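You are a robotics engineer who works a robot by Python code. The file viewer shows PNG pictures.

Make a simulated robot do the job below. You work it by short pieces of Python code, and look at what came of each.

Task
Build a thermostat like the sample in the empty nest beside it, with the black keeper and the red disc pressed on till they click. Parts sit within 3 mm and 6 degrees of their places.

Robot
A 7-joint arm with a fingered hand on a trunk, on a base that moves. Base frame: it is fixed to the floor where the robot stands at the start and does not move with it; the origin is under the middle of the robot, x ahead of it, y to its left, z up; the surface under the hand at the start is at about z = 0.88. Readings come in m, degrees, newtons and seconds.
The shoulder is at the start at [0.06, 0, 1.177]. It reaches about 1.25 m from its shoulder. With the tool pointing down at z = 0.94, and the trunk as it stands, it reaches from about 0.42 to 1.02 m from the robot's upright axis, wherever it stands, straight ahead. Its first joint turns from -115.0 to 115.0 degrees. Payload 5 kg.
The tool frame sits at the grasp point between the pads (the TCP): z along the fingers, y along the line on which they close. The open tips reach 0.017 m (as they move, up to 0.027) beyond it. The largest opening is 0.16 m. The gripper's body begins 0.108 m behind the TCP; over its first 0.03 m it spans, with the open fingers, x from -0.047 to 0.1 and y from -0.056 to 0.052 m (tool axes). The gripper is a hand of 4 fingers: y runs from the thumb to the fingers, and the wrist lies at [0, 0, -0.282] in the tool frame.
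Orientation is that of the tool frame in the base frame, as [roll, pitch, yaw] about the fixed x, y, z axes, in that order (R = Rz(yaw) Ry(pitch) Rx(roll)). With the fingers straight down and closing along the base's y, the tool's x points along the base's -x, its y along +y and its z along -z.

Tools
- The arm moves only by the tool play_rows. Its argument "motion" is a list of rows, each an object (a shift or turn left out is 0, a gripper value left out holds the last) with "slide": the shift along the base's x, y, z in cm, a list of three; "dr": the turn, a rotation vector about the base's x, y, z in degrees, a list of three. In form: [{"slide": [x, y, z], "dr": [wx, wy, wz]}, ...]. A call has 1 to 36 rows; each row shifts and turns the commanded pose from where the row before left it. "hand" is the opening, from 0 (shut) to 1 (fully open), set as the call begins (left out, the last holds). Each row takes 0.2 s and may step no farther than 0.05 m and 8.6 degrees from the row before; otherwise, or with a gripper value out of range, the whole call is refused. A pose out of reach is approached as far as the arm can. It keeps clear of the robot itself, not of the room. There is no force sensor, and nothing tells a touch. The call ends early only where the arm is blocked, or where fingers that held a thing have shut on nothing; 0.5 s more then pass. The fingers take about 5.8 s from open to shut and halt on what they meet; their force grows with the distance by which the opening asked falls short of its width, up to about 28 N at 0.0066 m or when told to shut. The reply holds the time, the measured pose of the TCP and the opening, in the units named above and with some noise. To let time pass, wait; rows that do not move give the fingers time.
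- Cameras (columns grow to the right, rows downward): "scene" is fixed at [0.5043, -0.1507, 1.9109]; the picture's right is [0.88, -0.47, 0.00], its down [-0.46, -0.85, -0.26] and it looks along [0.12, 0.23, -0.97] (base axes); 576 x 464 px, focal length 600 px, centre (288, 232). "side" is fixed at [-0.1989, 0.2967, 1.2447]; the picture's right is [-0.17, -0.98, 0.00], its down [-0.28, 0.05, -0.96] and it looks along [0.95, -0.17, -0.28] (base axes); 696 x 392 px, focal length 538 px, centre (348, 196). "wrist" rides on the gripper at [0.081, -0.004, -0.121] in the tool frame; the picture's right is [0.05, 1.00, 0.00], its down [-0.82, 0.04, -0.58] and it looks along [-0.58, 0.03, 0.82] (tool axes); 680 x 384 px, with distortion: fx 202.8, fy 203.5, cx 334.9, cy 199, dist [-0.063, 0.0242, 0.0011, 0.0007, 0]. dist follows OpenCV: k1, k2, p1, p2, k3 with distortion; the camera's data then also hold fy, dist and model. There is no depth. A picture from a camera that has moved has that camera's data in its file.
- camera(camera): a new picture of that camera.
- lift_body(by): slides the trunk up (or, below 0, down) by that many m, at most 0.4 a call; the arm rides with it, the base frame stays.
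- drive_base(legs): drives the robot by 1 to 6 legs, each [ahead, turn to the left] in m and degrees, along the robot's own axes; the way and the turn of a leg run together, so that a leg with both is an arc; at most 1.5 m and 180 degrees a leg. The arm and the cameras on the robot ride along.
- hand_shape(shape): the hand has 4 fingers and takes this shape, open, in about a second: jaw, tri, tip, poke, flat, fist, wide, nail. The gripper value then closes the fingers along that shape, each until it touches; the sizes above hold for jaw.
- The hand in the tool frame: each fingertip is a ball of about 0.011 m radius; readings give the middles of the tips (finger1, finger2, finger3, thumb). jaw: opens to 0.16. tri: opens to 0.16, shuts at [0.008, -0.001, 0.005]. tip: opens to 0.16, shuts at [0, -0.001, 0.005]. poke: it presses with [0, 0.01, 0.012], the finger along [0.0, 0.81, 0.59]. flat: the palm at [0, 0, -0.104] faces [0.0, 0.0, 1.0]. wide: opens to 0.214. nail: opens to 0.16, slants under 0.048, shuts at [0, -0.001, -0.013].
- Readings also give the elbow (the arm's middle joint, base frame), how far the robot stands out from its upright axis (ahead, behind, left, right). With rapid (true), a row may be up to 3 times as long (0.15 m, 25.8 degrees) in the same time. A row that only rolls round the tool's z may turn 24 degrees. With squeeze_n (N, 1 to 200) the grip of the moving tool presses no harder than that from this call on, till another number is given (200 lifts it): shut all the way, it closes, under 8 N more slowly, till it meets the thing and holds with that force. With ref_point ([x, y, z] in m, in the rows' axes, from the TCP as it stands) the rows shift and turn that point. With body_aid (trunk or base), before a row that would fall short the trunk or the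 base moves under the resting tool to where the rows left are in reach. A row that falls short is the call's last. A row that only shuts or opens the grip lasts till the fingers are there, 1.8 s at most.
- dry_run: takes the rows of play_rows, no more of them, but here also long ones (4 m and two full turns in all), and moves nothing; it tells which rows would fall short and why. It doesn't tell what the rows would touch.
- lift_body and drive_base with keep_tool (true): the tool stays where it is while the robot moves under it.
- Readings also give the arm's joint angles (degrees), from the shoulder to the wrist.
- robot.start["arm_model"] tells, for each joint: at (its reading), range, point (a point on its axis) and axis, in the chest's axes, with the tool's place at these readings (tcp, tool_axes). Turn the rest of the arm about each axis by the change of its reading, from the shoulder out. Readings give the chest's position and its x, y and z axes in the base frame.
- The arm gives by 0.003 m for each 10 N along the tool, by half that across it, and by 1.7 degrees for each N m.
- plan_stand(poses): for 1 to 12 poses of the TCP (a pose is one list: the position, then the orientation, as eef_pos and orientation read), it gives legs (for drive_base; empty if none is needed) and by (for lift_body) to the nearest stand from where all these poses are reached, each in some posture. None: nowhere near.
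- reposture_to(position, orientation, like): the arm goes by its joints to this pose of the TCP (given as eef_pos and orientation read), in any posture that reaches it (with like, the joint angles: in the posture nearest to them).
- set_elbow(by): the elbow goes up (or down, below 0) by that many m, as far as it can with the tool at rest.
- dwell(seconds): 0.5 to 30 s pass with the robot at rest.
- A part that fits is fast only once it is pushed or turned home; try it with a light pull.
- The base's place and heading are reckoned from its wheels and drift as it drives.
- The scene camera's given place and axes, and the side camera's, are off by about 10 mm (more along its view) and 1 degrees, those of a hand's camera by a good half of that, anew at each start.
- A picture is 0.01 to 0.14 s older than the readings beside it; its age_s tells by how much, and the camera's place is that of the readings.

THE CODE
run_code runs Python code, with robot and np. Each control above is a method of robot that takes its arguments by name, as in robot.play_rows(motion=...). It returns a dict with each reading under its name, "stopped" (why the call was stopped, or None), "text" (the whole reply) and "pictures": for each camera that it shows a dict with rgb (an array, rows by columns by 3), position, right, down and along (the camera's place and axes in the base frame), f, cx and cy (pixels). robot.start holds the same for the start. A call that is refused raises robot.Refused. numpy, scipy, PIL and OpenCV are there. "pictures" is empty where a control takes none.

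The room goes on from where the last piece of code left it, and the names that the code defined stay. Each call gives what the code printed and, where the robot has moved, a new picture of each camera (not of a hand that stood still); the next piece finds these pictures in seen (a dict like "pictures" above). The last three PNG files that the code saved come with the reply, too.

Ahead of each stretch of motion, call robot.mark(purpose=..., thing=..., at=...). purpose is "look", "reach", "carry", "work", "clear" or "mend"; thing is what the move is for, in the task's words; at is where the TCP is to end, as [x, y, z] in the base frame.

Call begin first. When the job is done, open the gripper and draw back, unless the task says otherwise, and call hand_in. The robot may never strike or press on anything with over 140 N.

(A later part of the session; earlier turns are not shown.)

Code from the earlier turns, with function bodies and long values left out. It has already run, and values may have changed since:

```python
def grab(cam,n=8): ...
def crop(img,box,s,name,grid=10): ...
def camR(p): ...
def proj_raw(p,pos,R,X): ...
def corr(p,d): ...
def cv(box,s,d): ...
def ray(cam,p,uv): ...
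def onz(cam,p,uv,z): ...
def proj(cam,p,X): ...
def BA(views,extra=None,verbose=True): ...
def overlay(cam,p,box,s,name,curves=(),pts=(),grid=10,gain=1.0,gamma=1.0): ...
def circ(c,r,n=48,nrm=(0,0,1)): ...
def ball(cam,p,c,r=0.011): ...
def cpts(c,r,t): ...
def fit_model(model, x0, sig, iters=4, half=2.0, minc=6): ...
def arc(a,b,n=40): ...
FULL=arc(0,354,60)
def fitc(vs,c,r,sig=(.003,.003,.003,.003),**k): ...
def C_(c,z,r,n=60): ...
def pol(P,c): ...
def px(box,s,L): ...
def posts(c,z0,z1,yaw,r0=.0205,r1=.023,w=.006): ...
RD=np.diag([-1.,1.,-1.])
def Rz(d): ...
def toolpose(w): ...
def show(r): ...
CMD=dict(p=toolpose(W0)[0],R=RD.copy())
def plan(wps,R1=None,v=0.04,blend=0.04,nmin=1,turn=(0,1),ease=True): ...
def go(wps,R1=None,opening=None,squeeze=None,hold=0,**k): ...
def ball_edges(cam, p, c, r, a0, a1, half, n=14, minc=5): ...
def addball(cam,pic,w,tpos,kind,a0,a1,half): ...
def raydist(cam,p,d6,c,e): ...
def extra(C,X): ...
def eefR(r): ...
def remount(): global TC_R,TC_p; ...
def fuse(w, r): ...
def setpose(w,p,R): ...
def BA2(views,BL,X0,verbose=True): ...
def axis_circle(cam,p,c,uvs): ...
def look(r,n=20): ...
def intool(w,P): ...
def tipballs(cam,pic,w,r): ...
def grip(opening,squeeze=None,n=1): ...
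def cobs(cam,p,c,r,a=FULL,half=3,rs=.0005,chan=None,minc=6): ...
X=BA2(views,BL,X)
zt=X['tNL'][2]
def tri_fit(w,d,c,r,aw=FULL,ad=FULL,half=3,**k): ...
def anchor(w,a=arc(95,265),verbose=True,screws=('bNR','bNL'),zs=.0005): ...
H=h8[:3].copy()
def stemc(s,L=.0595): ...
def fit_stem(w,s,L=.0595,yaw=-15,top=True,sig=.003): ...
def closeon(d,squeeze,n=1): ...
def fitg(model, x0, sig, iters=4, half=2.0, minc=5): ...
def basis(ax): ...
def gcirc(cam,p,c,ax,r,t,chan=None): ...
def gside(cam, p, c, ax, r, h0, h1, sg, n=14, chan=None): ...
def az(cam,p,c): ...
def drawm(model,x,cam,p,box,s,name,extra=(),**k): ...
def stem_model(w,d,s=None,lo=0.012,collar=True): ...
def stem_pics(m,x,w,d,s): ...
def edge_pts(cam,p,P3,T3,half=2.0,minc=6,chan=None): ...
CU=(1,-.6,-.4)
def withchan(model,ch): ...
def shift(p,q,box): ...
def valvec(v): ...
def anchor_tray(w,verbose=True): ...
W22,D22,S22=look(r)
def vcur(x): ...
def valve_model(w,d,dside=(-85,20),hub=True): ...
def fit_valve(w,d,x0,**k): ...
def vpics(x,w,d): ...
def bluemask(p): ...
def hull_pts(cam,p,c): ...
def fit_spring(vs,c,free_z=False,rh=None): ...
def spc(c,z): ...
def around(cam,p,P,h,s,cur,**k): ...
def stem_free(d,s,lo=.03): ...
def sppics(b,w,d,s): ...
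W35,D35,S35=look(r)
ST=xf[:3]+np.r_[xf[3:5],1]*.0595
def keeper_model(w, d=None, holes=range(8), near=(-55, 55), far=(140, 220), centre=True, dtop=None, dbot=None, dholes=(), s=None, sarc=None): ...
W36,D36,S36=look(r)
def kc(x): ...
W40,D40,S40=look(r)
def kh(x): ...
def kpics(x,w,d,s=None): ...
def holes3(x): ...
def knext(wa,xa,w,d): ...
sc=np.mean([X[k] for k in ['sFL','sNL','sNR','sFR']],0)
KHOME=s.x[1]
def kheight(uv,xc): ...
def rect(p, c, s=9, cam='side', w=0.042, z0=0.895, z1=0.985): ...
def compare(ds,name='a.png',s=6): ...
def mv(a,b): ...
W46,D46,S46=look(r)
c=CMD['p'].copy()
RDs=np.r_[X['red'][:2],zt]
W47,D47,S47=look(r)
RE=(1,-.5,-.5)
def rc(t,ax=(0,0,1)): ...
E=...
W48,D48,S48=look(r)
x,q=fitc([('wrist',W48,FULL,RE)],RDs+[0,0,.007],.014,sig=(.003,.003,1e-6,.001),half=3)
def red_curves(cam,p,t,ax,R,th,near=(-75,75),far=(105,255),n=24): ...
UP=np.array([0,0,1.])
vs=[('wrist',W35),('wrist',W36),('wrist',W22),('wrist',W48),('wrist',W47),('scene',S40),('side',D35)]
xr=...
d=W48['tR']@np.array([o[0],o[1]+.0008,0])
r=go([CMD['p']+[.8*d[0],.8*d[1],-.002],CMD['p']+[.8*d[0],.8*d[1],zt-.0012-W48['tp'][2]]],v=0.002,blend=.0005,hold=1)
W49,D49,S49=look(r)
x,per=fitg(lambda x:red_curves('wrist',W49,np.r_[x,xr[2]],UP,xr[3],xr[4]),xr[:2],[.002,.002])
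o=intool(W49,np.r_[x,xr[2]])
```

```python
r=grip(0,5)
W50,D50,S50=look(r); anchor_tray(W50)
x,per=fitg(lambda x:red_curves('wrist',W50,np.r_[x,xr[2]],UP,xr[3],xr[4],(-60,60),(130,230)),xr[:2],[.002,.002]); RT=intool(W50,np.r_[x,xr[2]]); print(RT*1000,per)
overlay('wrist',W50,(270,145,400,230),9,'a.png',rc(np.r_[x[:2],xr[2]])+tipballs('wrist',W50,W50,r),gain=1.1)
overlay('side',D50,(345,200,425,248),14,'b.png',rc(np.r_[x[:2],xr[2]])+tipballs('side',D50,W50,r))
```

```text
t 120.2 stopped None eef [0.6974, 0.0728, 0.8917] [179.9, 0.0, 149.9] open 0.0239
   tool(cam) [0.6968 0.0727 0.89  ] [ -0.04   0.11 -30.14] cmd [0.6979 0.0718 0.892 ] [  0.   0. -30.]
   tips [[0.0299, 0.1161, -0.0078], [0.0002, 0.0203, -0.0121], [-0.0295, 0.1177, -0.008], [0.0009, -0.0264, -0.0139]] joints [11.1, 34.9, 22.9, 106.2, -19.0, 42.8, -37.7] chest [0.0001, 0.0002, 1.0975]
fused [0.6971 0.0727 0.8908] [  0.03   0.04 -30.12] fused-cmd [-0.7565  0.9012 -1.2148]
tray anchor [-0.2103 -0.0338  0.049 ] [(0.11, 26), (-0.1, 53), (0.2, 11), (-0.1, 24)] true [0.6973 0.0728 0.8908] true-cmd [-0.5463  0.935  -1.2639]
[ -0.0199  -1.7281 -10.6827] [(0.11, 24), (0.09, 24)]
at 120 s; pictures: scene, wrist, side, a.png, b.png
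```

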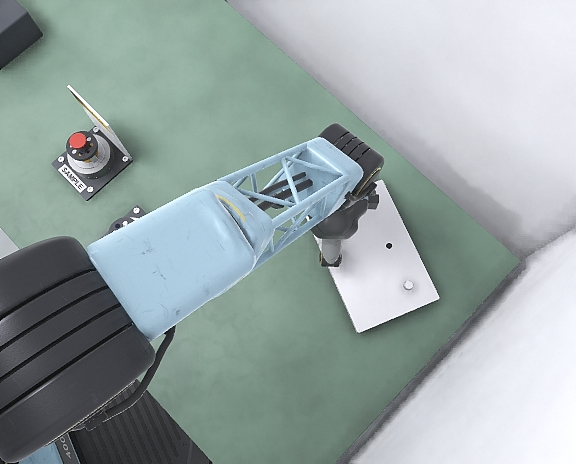

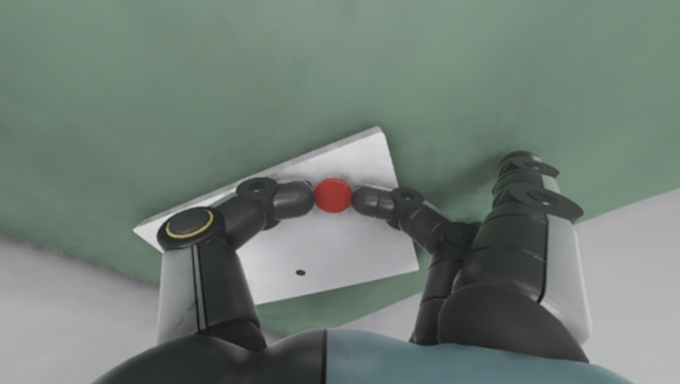

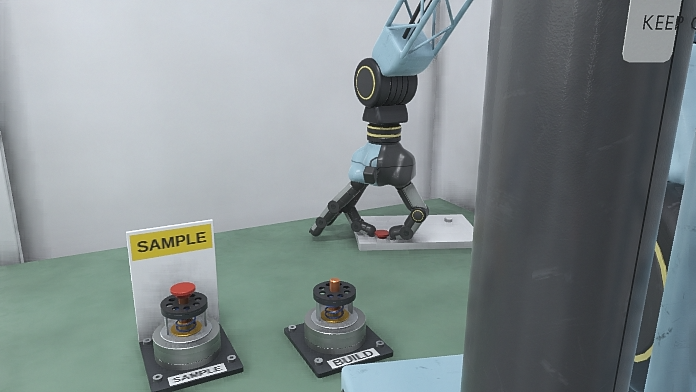

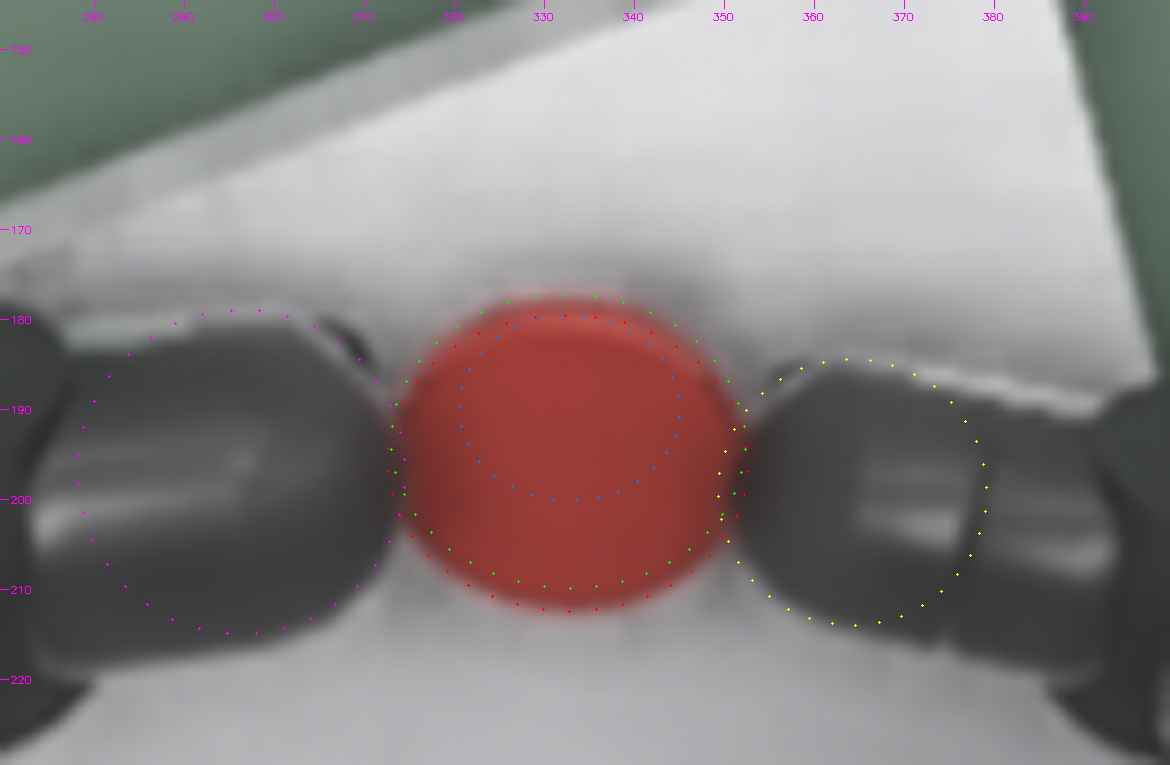

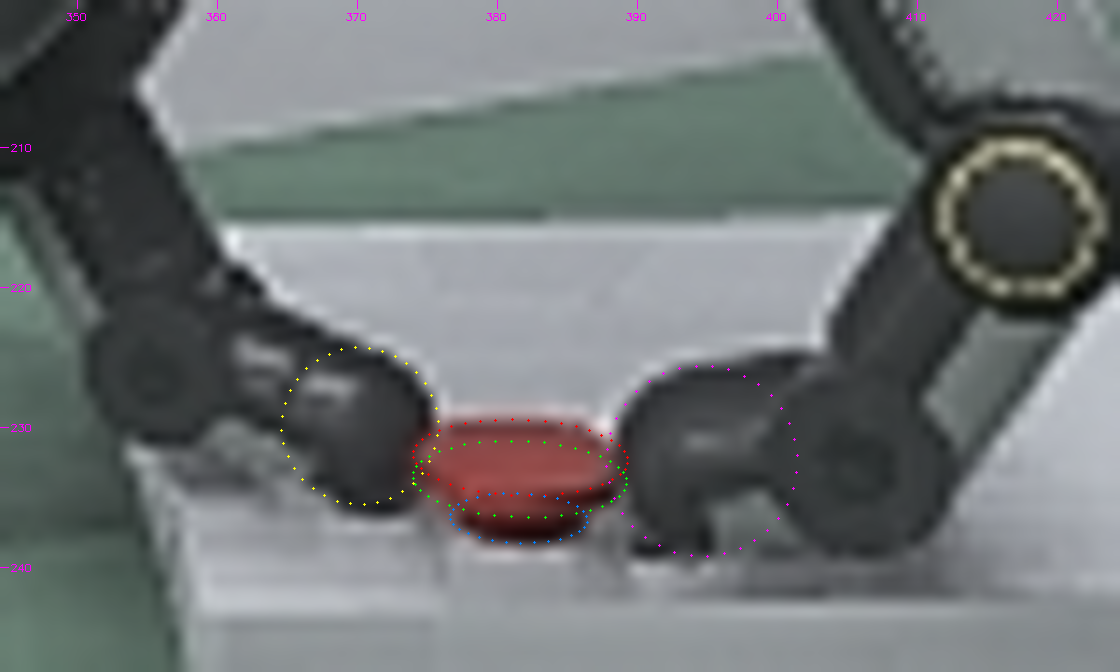

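```python
robot.mark(purpose='carry',thing='red disc',at=[H[0],H[1],0.96])
r=go([CMD['p']+[0,0,.014]],v=0.004,hold=1)
W51,D51,S51=look(r); anchor_tray(W51)
t=W51['tp']+W51['tR']@RT
print(shift(W50,W51,(320,172,346,186)),shift(W50,W51,(320,205,346,218)))
overlay('wrist',W51,(270,145,400,230),9,'a.png',rc(t),gain=1.1)
overlay('side',D51,(345,200,425,248),14,'b.png',rc(t))
```

```text
8 rows
t 122.1 stopped None eef [0.6976, 0.0719, 0.906] [179.9, 0.0, 149.9] open 0.0225
   tool(cam) [0.6975 0.0731 0.9035] [ -0.02   0.21 -30.11] cmd [0.6979 0.0718 0.906 ] [  0.   0. -30.]
   tips [[0.0298, 0.102, 0.002], [0.0002, 0.0203, -0.0121], [-0.0299, 0.1049, 0.0003], [0.0009, -0.0264, -0.0139]] joints [11.5, 33.8, 23.4, 105.8, -18.4, 44.2, -38.2] chest [0.0002, 0.0001, 1.0975]
fused [0.6976 0.0725 0.9048] [  0.04   0.09 -30.11] fused-cmd [-0.2896  0.6758 -1.2869]
tray anchor [-0.1206 -0.3659 -0.826 ] [(0.0, 28), (-0.0, 56), (0.1, 5), (0.0, 54)] true [0.6977 0.0729 0.9056] true-cmd [-0.169   1.0417 -0.4609]
[ 0.13 -0.43] [ 0.57 -0.81]
at 122 s; pictures: scene, wrist, side, a.png, b.png
```

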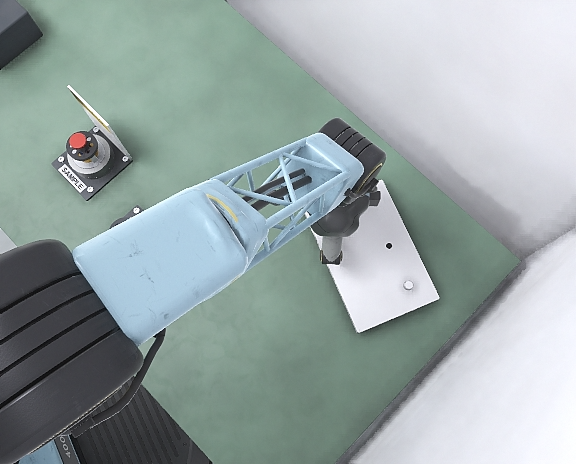

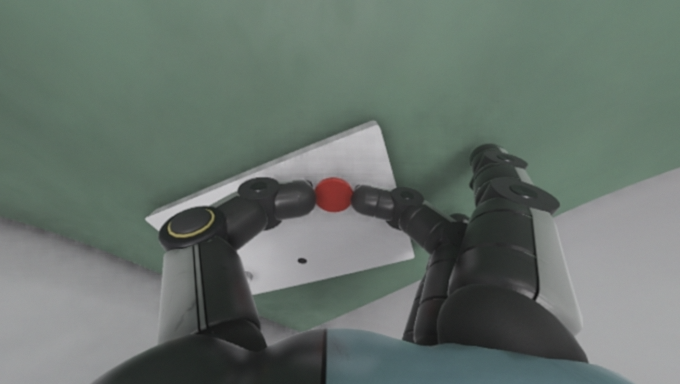

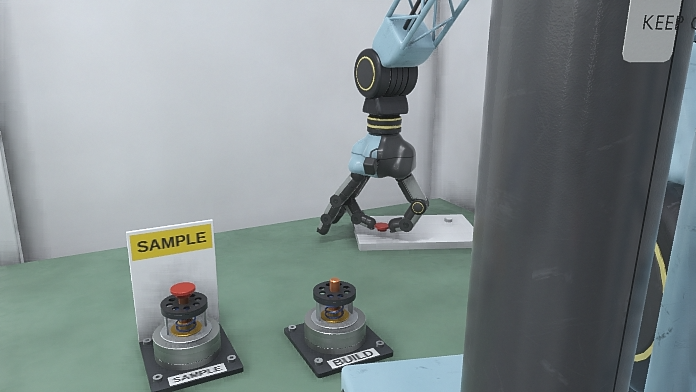

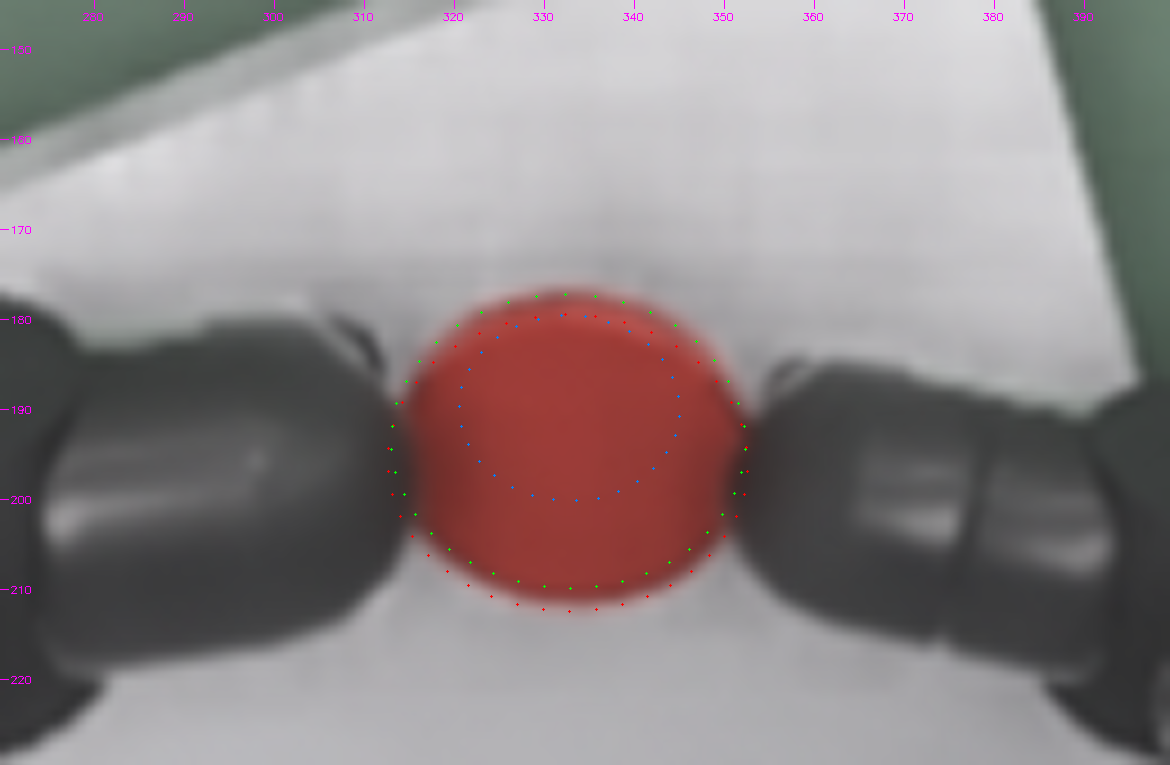

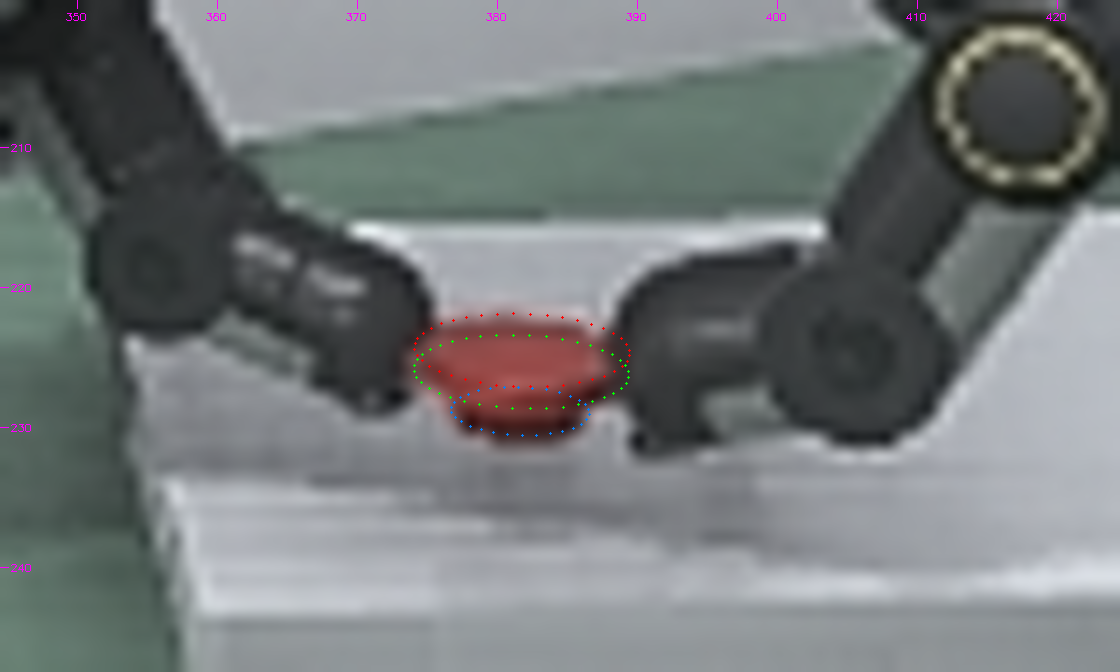

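```python
def stem_top_side(d,top=True,h=(-.009,-.003)):
    def model(x):
        t=np.r_[x,ST[2]]; ad=az('side',d,t)
        return [gside('side',d,t,UP,.0059,h[0],h[1],-1,chan=CU),gside('side',d,t,UP,.0059,h[0],h[1],1,chan=CU)]+([gcirc('side',d,t-UP*.0003,UP,.0056,arc(ad+125,ad+235,12),CU)] if top else [])
    return fitg(model,ST[:2],[.002 if top else 1e-5,.002])[0]
for d in (D35,D47,D49,D51): print((stem_top_side(d)-H[:2])*1000)
ST2=np.r_[stem_top_side(D51)-stem_top_side(D35)+ST[:2],ST[2]]; print((ST2-H)*1000)
c=CMD['p'].copy(); RT=np.array([0,-.0014,-.0095])
t=ST2[:2]-(CMD['R']@RT)[:2]+[.0012,-.0012]
r=go([[c[0],c[1],0.98],[t[0],t[1],1.0],[t[0],t[1],0.9715]],blend=[0.037,0.014],v=0.026,hold=1)
W52,D52,S52=look(r); anchor(W52,arc(85,215),screws=('bNR','bNL','bFL'))
print(shift(W51,W52,(320,180,346,208)))
t=W52['tp']+W52['tR']@RT; print((t-ST2)*1000)
def rpics(t,ax,w,d,s):
    cur=rc(t,ax)+[C_(ST2,ST2[2],.0059,24),C_(ST2,KHOME,.0059,24),C_(H,KHOME,.026)]
    overlay('wrist',w,(285,140,385,225),11,'a.png',cur,gain=1.3,gamma=.8)
    overlay('side',d,(300,250,370,305),16,'b.png',cur,gain=1.1,gamma=.8)
    overlay('scene',s,(95,200,160,265),13,'c.png',cur)
rpics(t,UP,W52,D52,S52)
```

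```text
[-0.3386  0.0166]
[-0.071   0.5743]
[-0.186   0.5634]
[-0.2046  0.5045]
[-0.1701  0.6376 49.4485]
21 rows
t 126.7 stopped None eef [0.386, 0.2074, 0.971] [179.9, 0.0, 149.8] open 0.0224
   tool(cam) [0.3864 0.2068 0.9706] [  0.     0.17 -30.19] cmd [0.3865 0.2067 0.9715] [  0.   0. -30.]
   tips [[0.03, 0.1008, 0.002], [0.0002, 0.0203, -0.0121], [-0.0299, 0.1049, 0.0003], [0.0009, -0.0264, -0.0139]] joints [3.5, 4.1, 36.9, 139.2, -3.8, 37.7, -23.5] chest [0.0001, 0.0003, 1.0966]
fused [0.3862 0.2071 0.9708] [  0.05   0.07 -30.19] fused-cmd [-0.3221  0.4423 -0.7182]
anchor [ 0.3829 -0.0604 -0.1878] (0.24, 112) true-cmd [-0.705   0.5028 -0.5304]
[0.94 1.44]
[ 0.5003 -0.7061 15.0817]
at 127 s; pictures: scene, wrist, side, a.png, b.png, c.png
```

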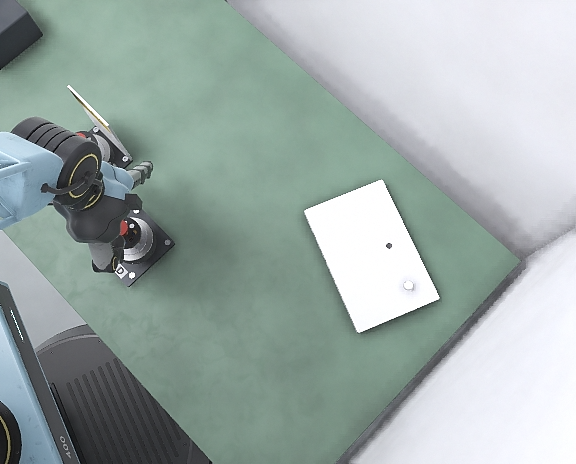

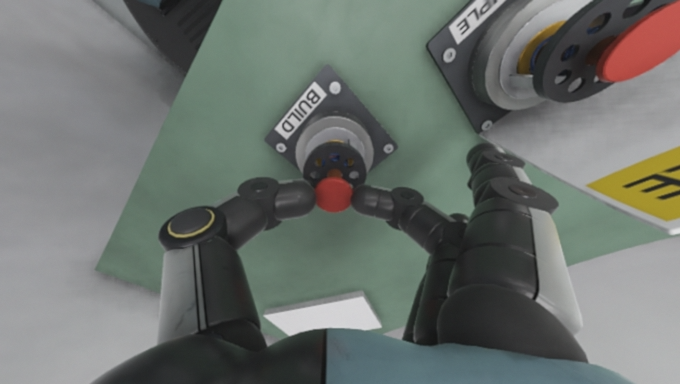

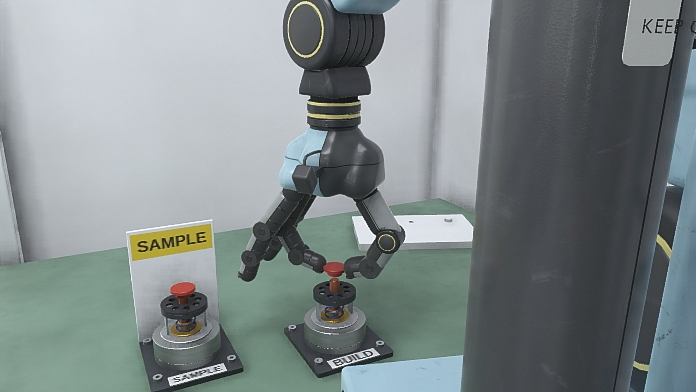

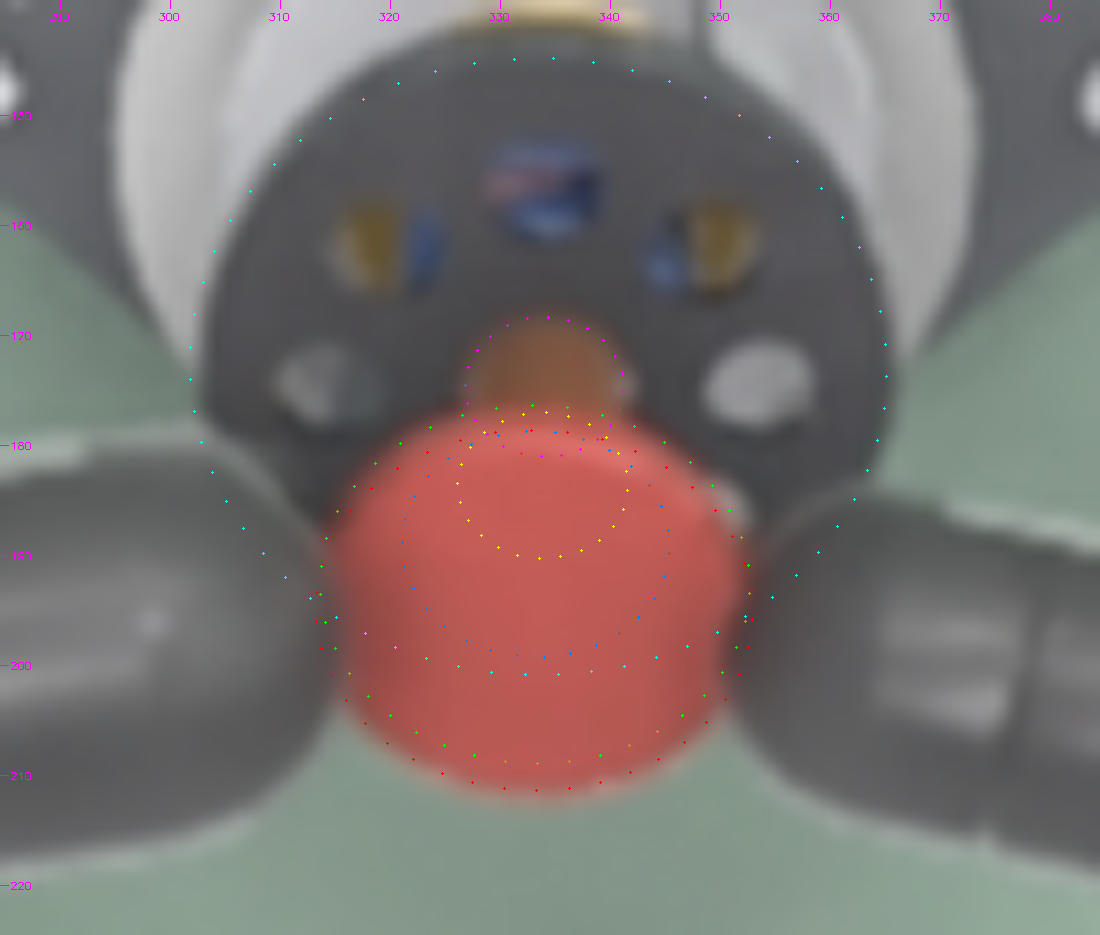

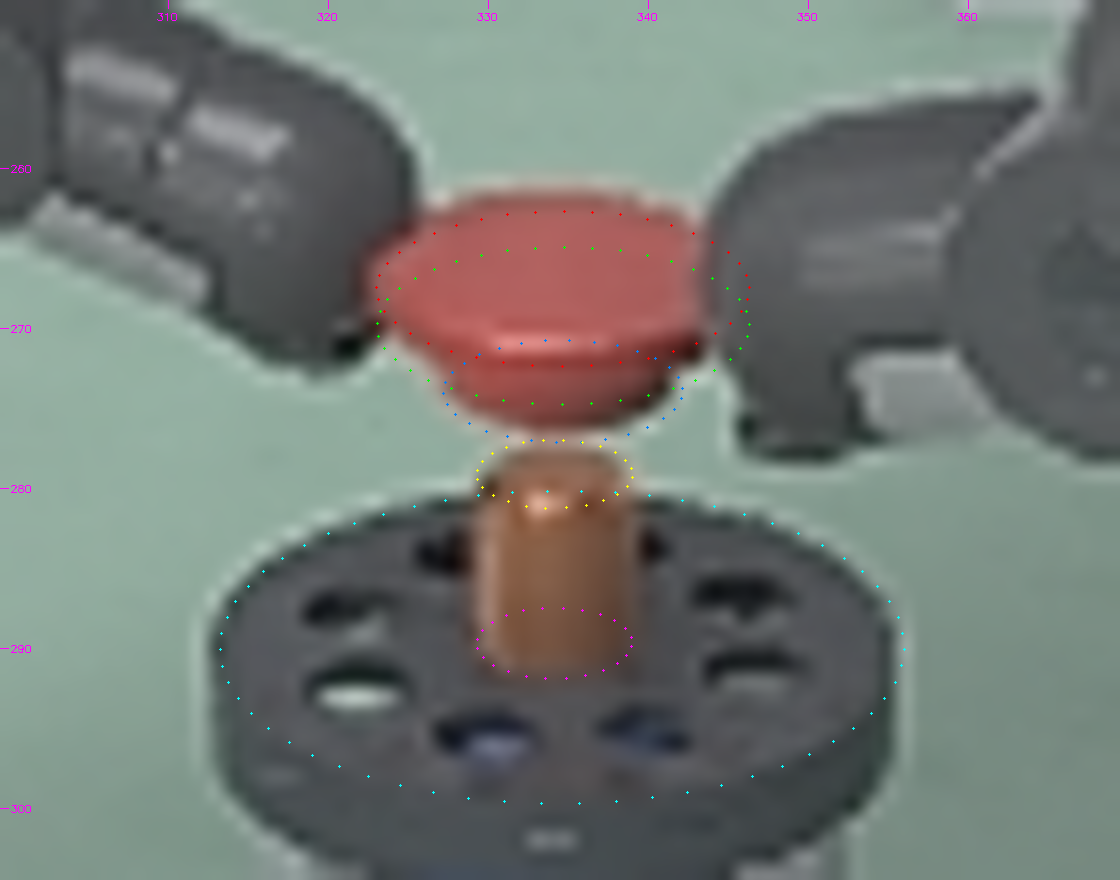

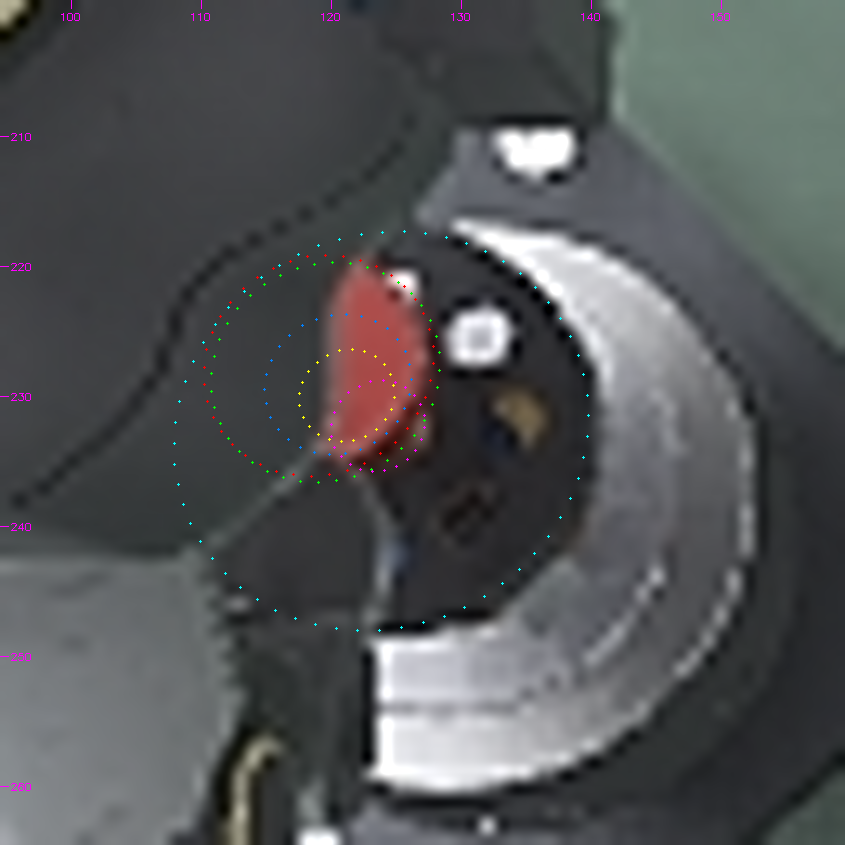

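```python
def sm(x):
    t=np.r_[sc[0],x[0],x[1]]; return red_curves('side',D52,t,UP,x[2],x[3],None,(95,265),40)+red_curves('side',D52,t,UP,x[2],x[3],(45,85),None,10)+red_curves('side',D52,t,UP,x[2],x[3],(-85,-45),None,10)
xsm,per=fitg(sm,[sc[1],.9692,.014,.002],[.001,.002,.0003,.0005]); print('sample red',xsm,per); RHOME=xsm[1]
def red_model(w,d,hub=True):
    def model(x):
        t=x[:3]; ax=basis(np.r_[x[3:5],1])[2]; ad=az('side',d,t)
        m=red_curves('wrist',w,t,ax,x[5],.002,(-65,-30),(125,235),20)+red_curves('wrist',w,t,ax,x[5],.002,(30,65),None,20)+red_curves('side',d,t,ax,x[5],.002,None,(135,265),36)
        if hub: m.append(gcirc('side',d,t-ax*x[7],ax,x[6],arc(ad-70,ad+70,30)))
        return m
    return model
xd,per=fitg(red_model(W52,D52),np.r_[t+[0,0,.001],0,0,.014,.0085,.0085],[.002,.002,.002,.05,.05,.0002,.0005,.0003])
def rrep(x,w):
    ax=basis(np.r_[x[3:5],1])[2]; print(x,'\n tilt',np.degrees(x[3:5]),'tool',intool(w,x)*1000,'mouth off',(x[:3]-ax*.0088-ST2)*1000,'above home',(x[2]-RHOME)*1000); return ax
print(per); ax=rrep(xd,W52)
drawm(red_model(W52,D52),xd,'wrist',W52,(300,160,370,225),14,'a.png',gain=1.3)
drawm(red_model(W52,D52),xd,'side',D52,(312,252,358,292),22,'b.png',gain=1.1)
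```

```text
sample red [0.3834 0.9697 0.0133 0.0033] [(-0.0, 40), (-0.24, 10), (0.12, 10)]
[(-0.03, 20), (0.01, 20), (-0.09, 20), (-0.01, 36), (0.0, 30)]
[ 0.3845  0.2063  0.9814 -0.0975  0.0117  0.0136  0.0089  0.008 ] 
 tilt [-5.5887  0.6723] tool [  0.7308  -1.4181 -10.4498] mouth off [ 0.7147 -0.4581  7.2746] above home 11.685096533494033
at 127 s; pictures: a.png, b.png
```

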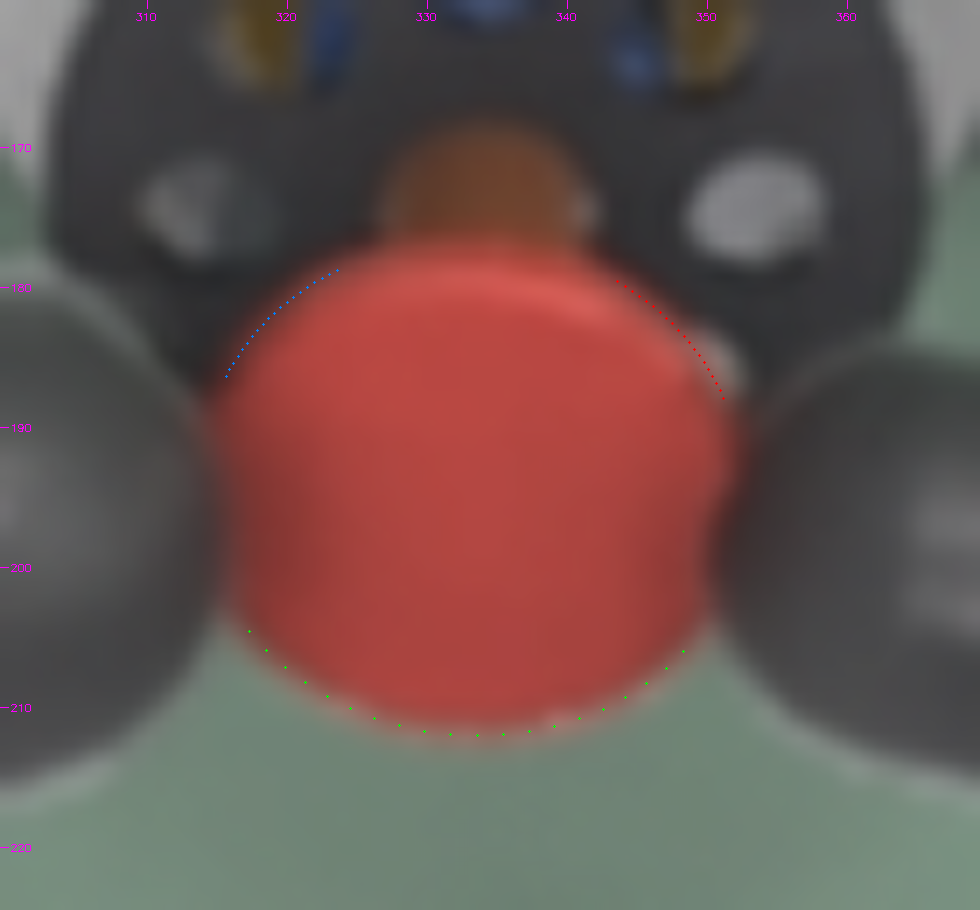

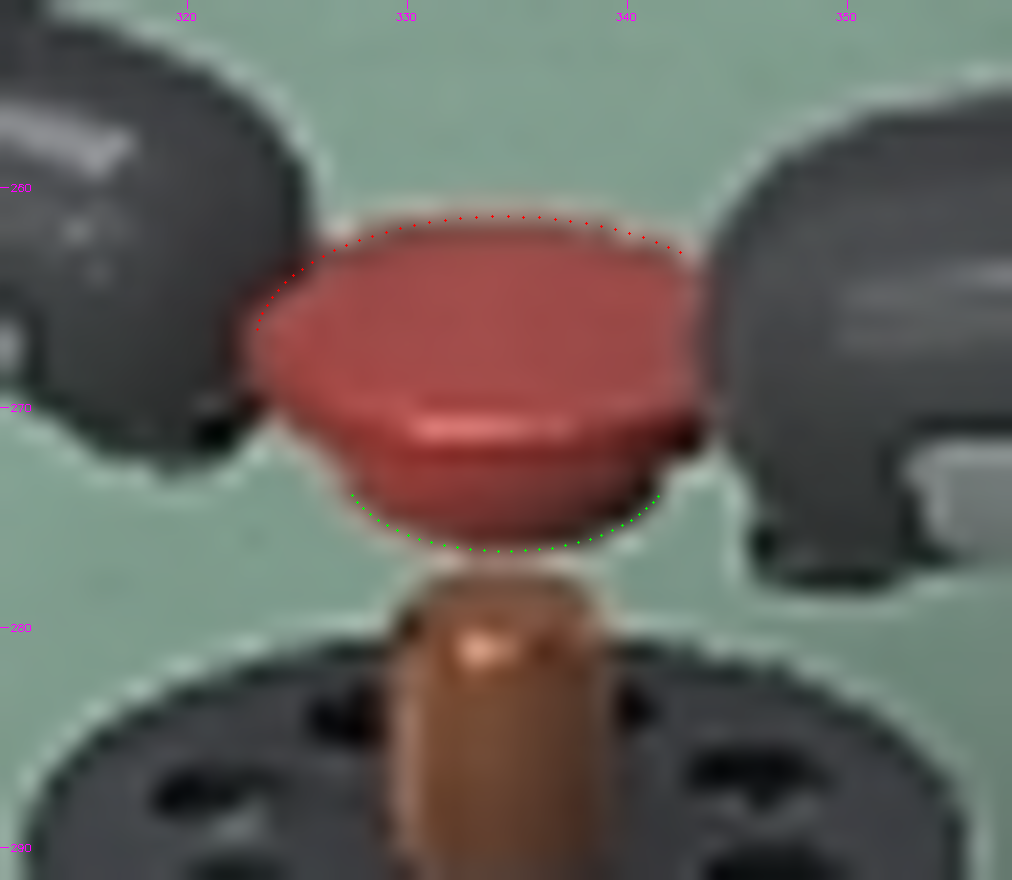

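```python
SR=[.002,.002,.002,.003,.02,.0002,.0003,.0003]
xd,per=fitg(red_model(W52,D52),np.r_[xd[:3],0,0,.0139,.0088,.0085],SR); rrep(xd,W52)
r=go([CMD['p']+[-.0003,.0003,-.0057]],v=0.003,hold=1)
W53,D53,S53=look(r); anchor(W53,arc(90,210),screws=('bNR','bNL','bFL'))
xd2,per=fitg(red_model(W53,D53,False),np.r_[W53['tp']+W53['tR']@intool(W52,xd),xd[3:]],[.002,.002,.002,.001,.005,1e-5,1e-5,1e-5]); ax=rrep(xd2,W53)
print('rigid',(W53['tp']+W53['tR']@intool(W52,xd)-ST2)*1000)
rpics(xd2[:3],ax,W53,D53,S53)
```

```text
[ 0.3845  0.2063  0.9814 -0.0942  0.0094  0.0137  0.0089  0.008 ] 
 tilt [-5.3995  0.5379] tool [  0.7374  -1.4209 -10.4791] mouth off [ 0.679  -0.4367  7.301 ] above home 11.71438429626781
4 rows
t 127.6 stopped None eef [0.3839, 0.2066, 0.9642] [-180.0, 0.0, 149.9] open 0.0224
   tool(cam) [0.3836 0.2067 0.9642] [  0.07   0.08 -30.22] cmd [0.3862 0.207  0.9658] [  0.   0. -30.]
   tips [[0.03, 0.1008, 0.002], [0.0002, 0.0203, -0.0121], [-0.0299, 0.1049, 0.0003], [0.0009, -0.0264, -0.0139]] joints [3.1, 4.8, 36.8, 139.7, -4.6, 36.7, -22.5] chest [-0.0, 0.0002, 1.0967]
fused [0.3837 0.2066 0.9642] [  0.04   0.04 -30.16] fused-cmd [-2.4693 -0.333  -1.6148]
anchor [-0.3475 -0.9583  0.3707] (0.28, 109) true-cmd [-2.1218  0.6252 -1.9855]
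[ 0.3828  0.2069  0.9743 -0.0943  0.0086  0.0137  0.0089  0.008 ] 
 tilt [-5.4014  0.4946] tool [  0.7715  -1.2918 -10.4684] mouth off [-1.0067  0.1246  0.135 ] above home 4.548443365938737
rigid [-1.868   0.0714  8.9063]
at 128 s; pictures: scene, wrist, side, a.png, b.png, c.png
```

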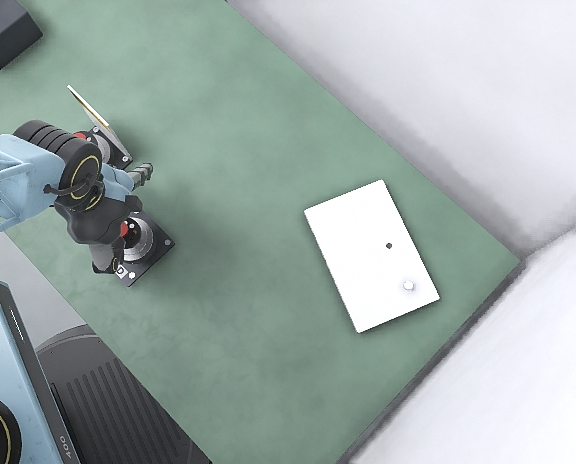

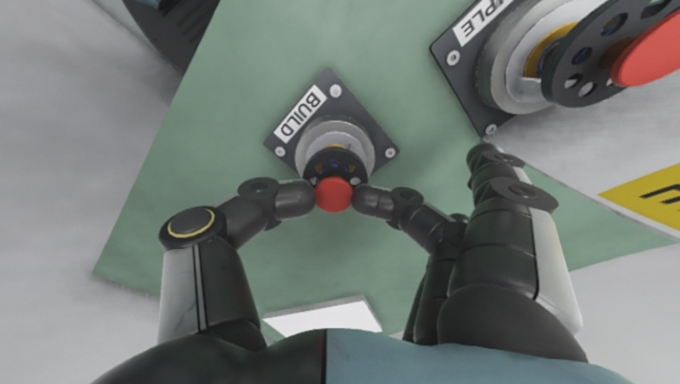

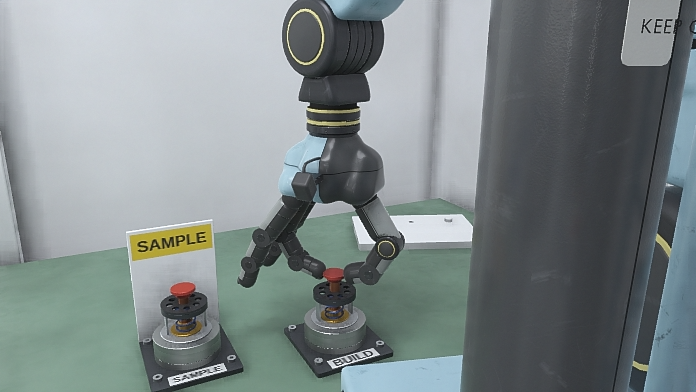

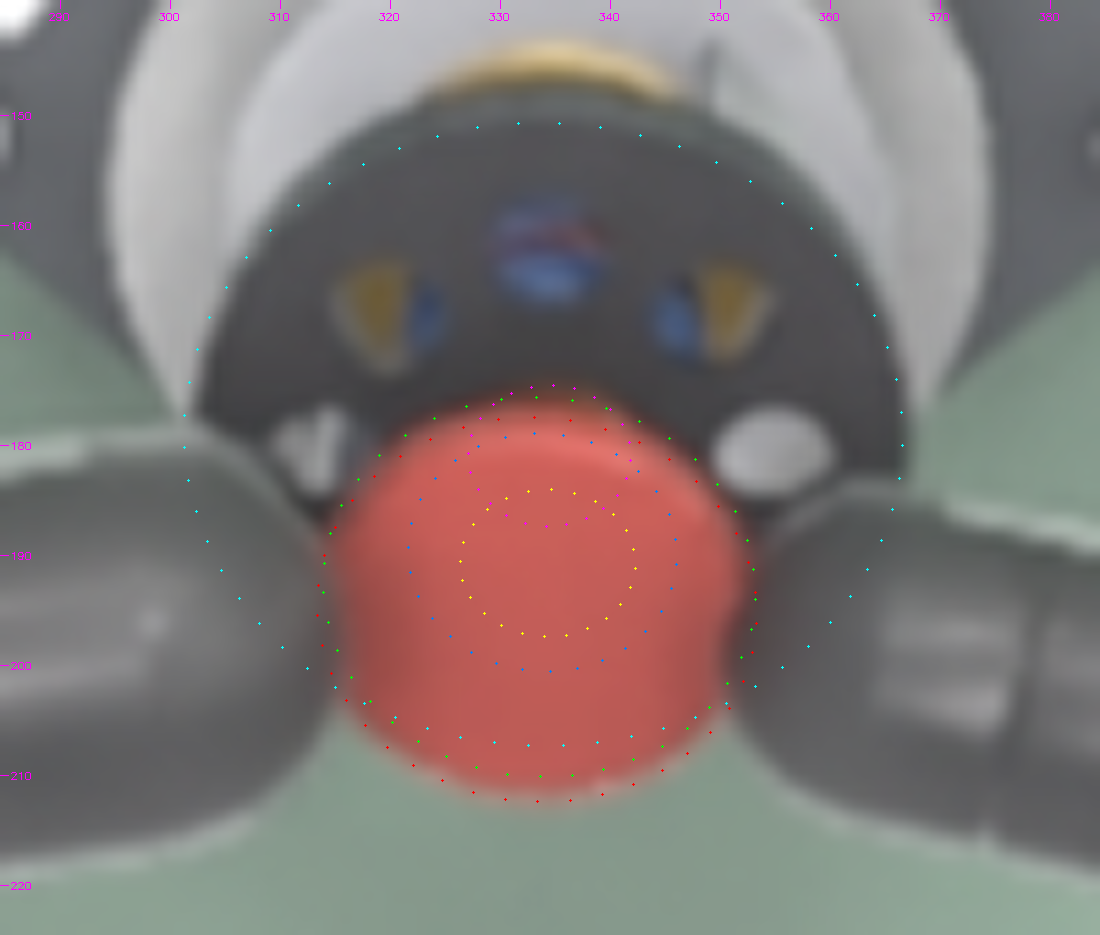

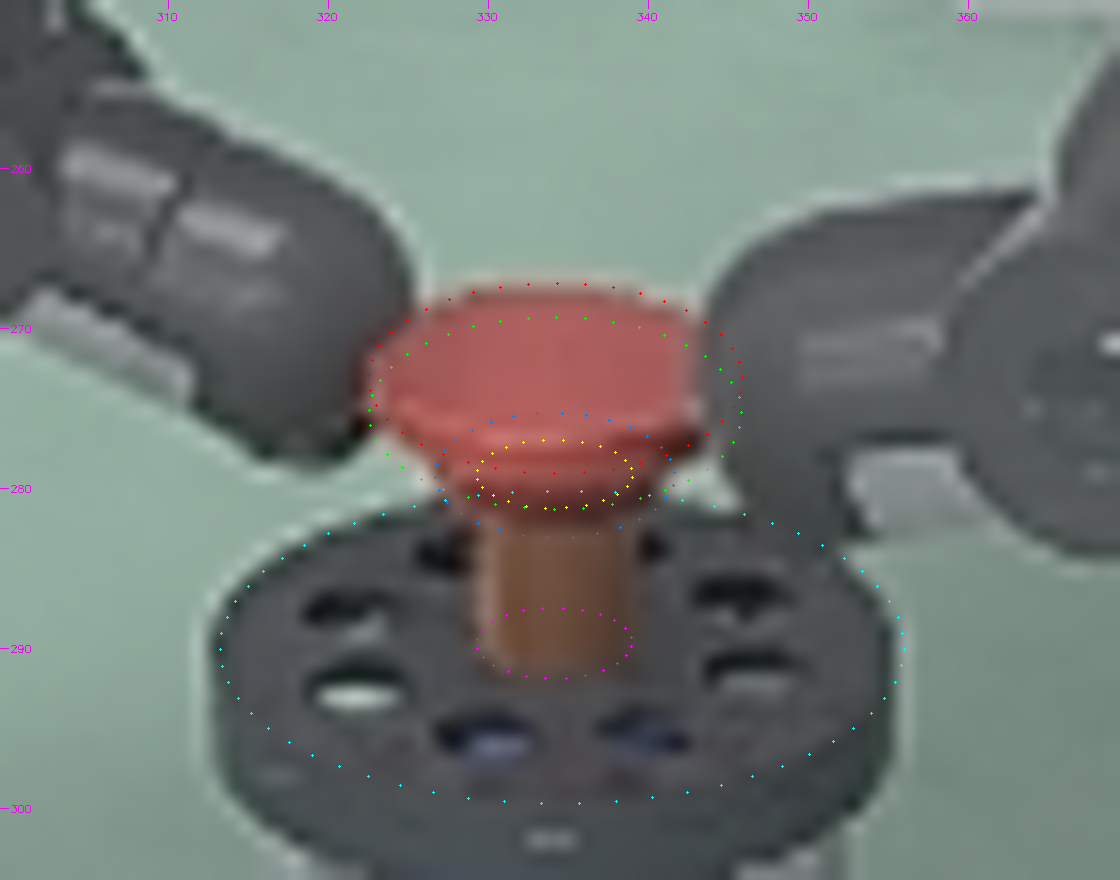

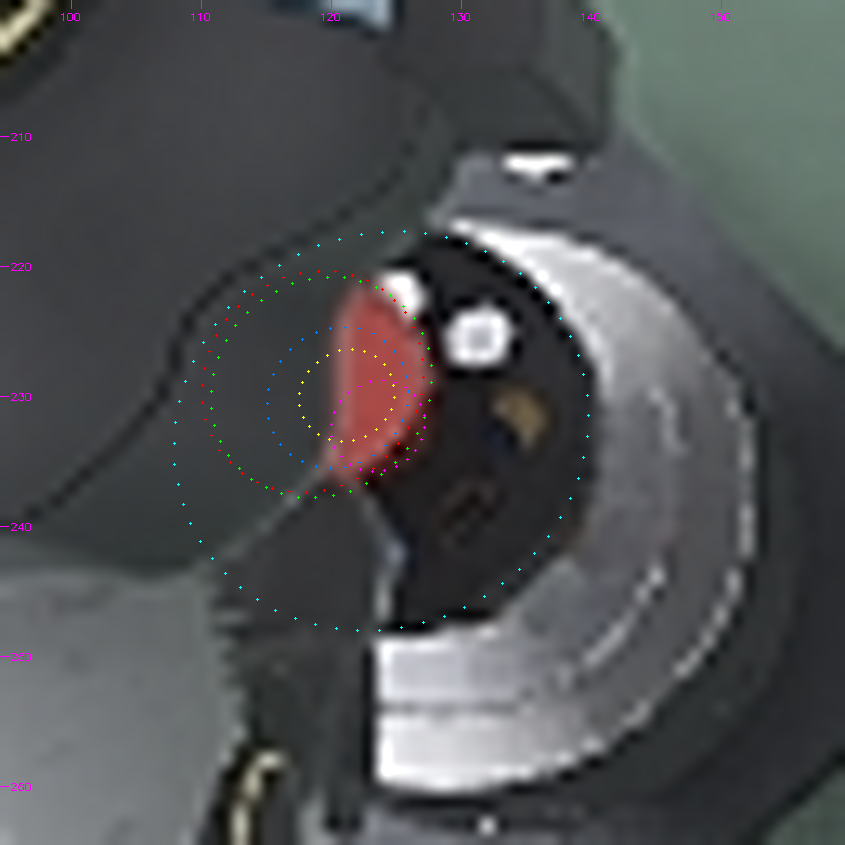

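```python
ax=rrep(xd2,W53); rpics(xd2[:3],ax,W53,D53,S53)
```

```text
[ 0.3828  0.2069  0.9743 -0.0943  0.0086  0.0137  0.0089  0.008 ] 
 tilt [-5.4014  0.4946] tool [  0.7715  -1.2918 -10.4684] mouth off [-1.0067  0.1246  0.135 ] above home 4.548443365938737
at 128 s; pictures: a.png, b.png, c.png
```

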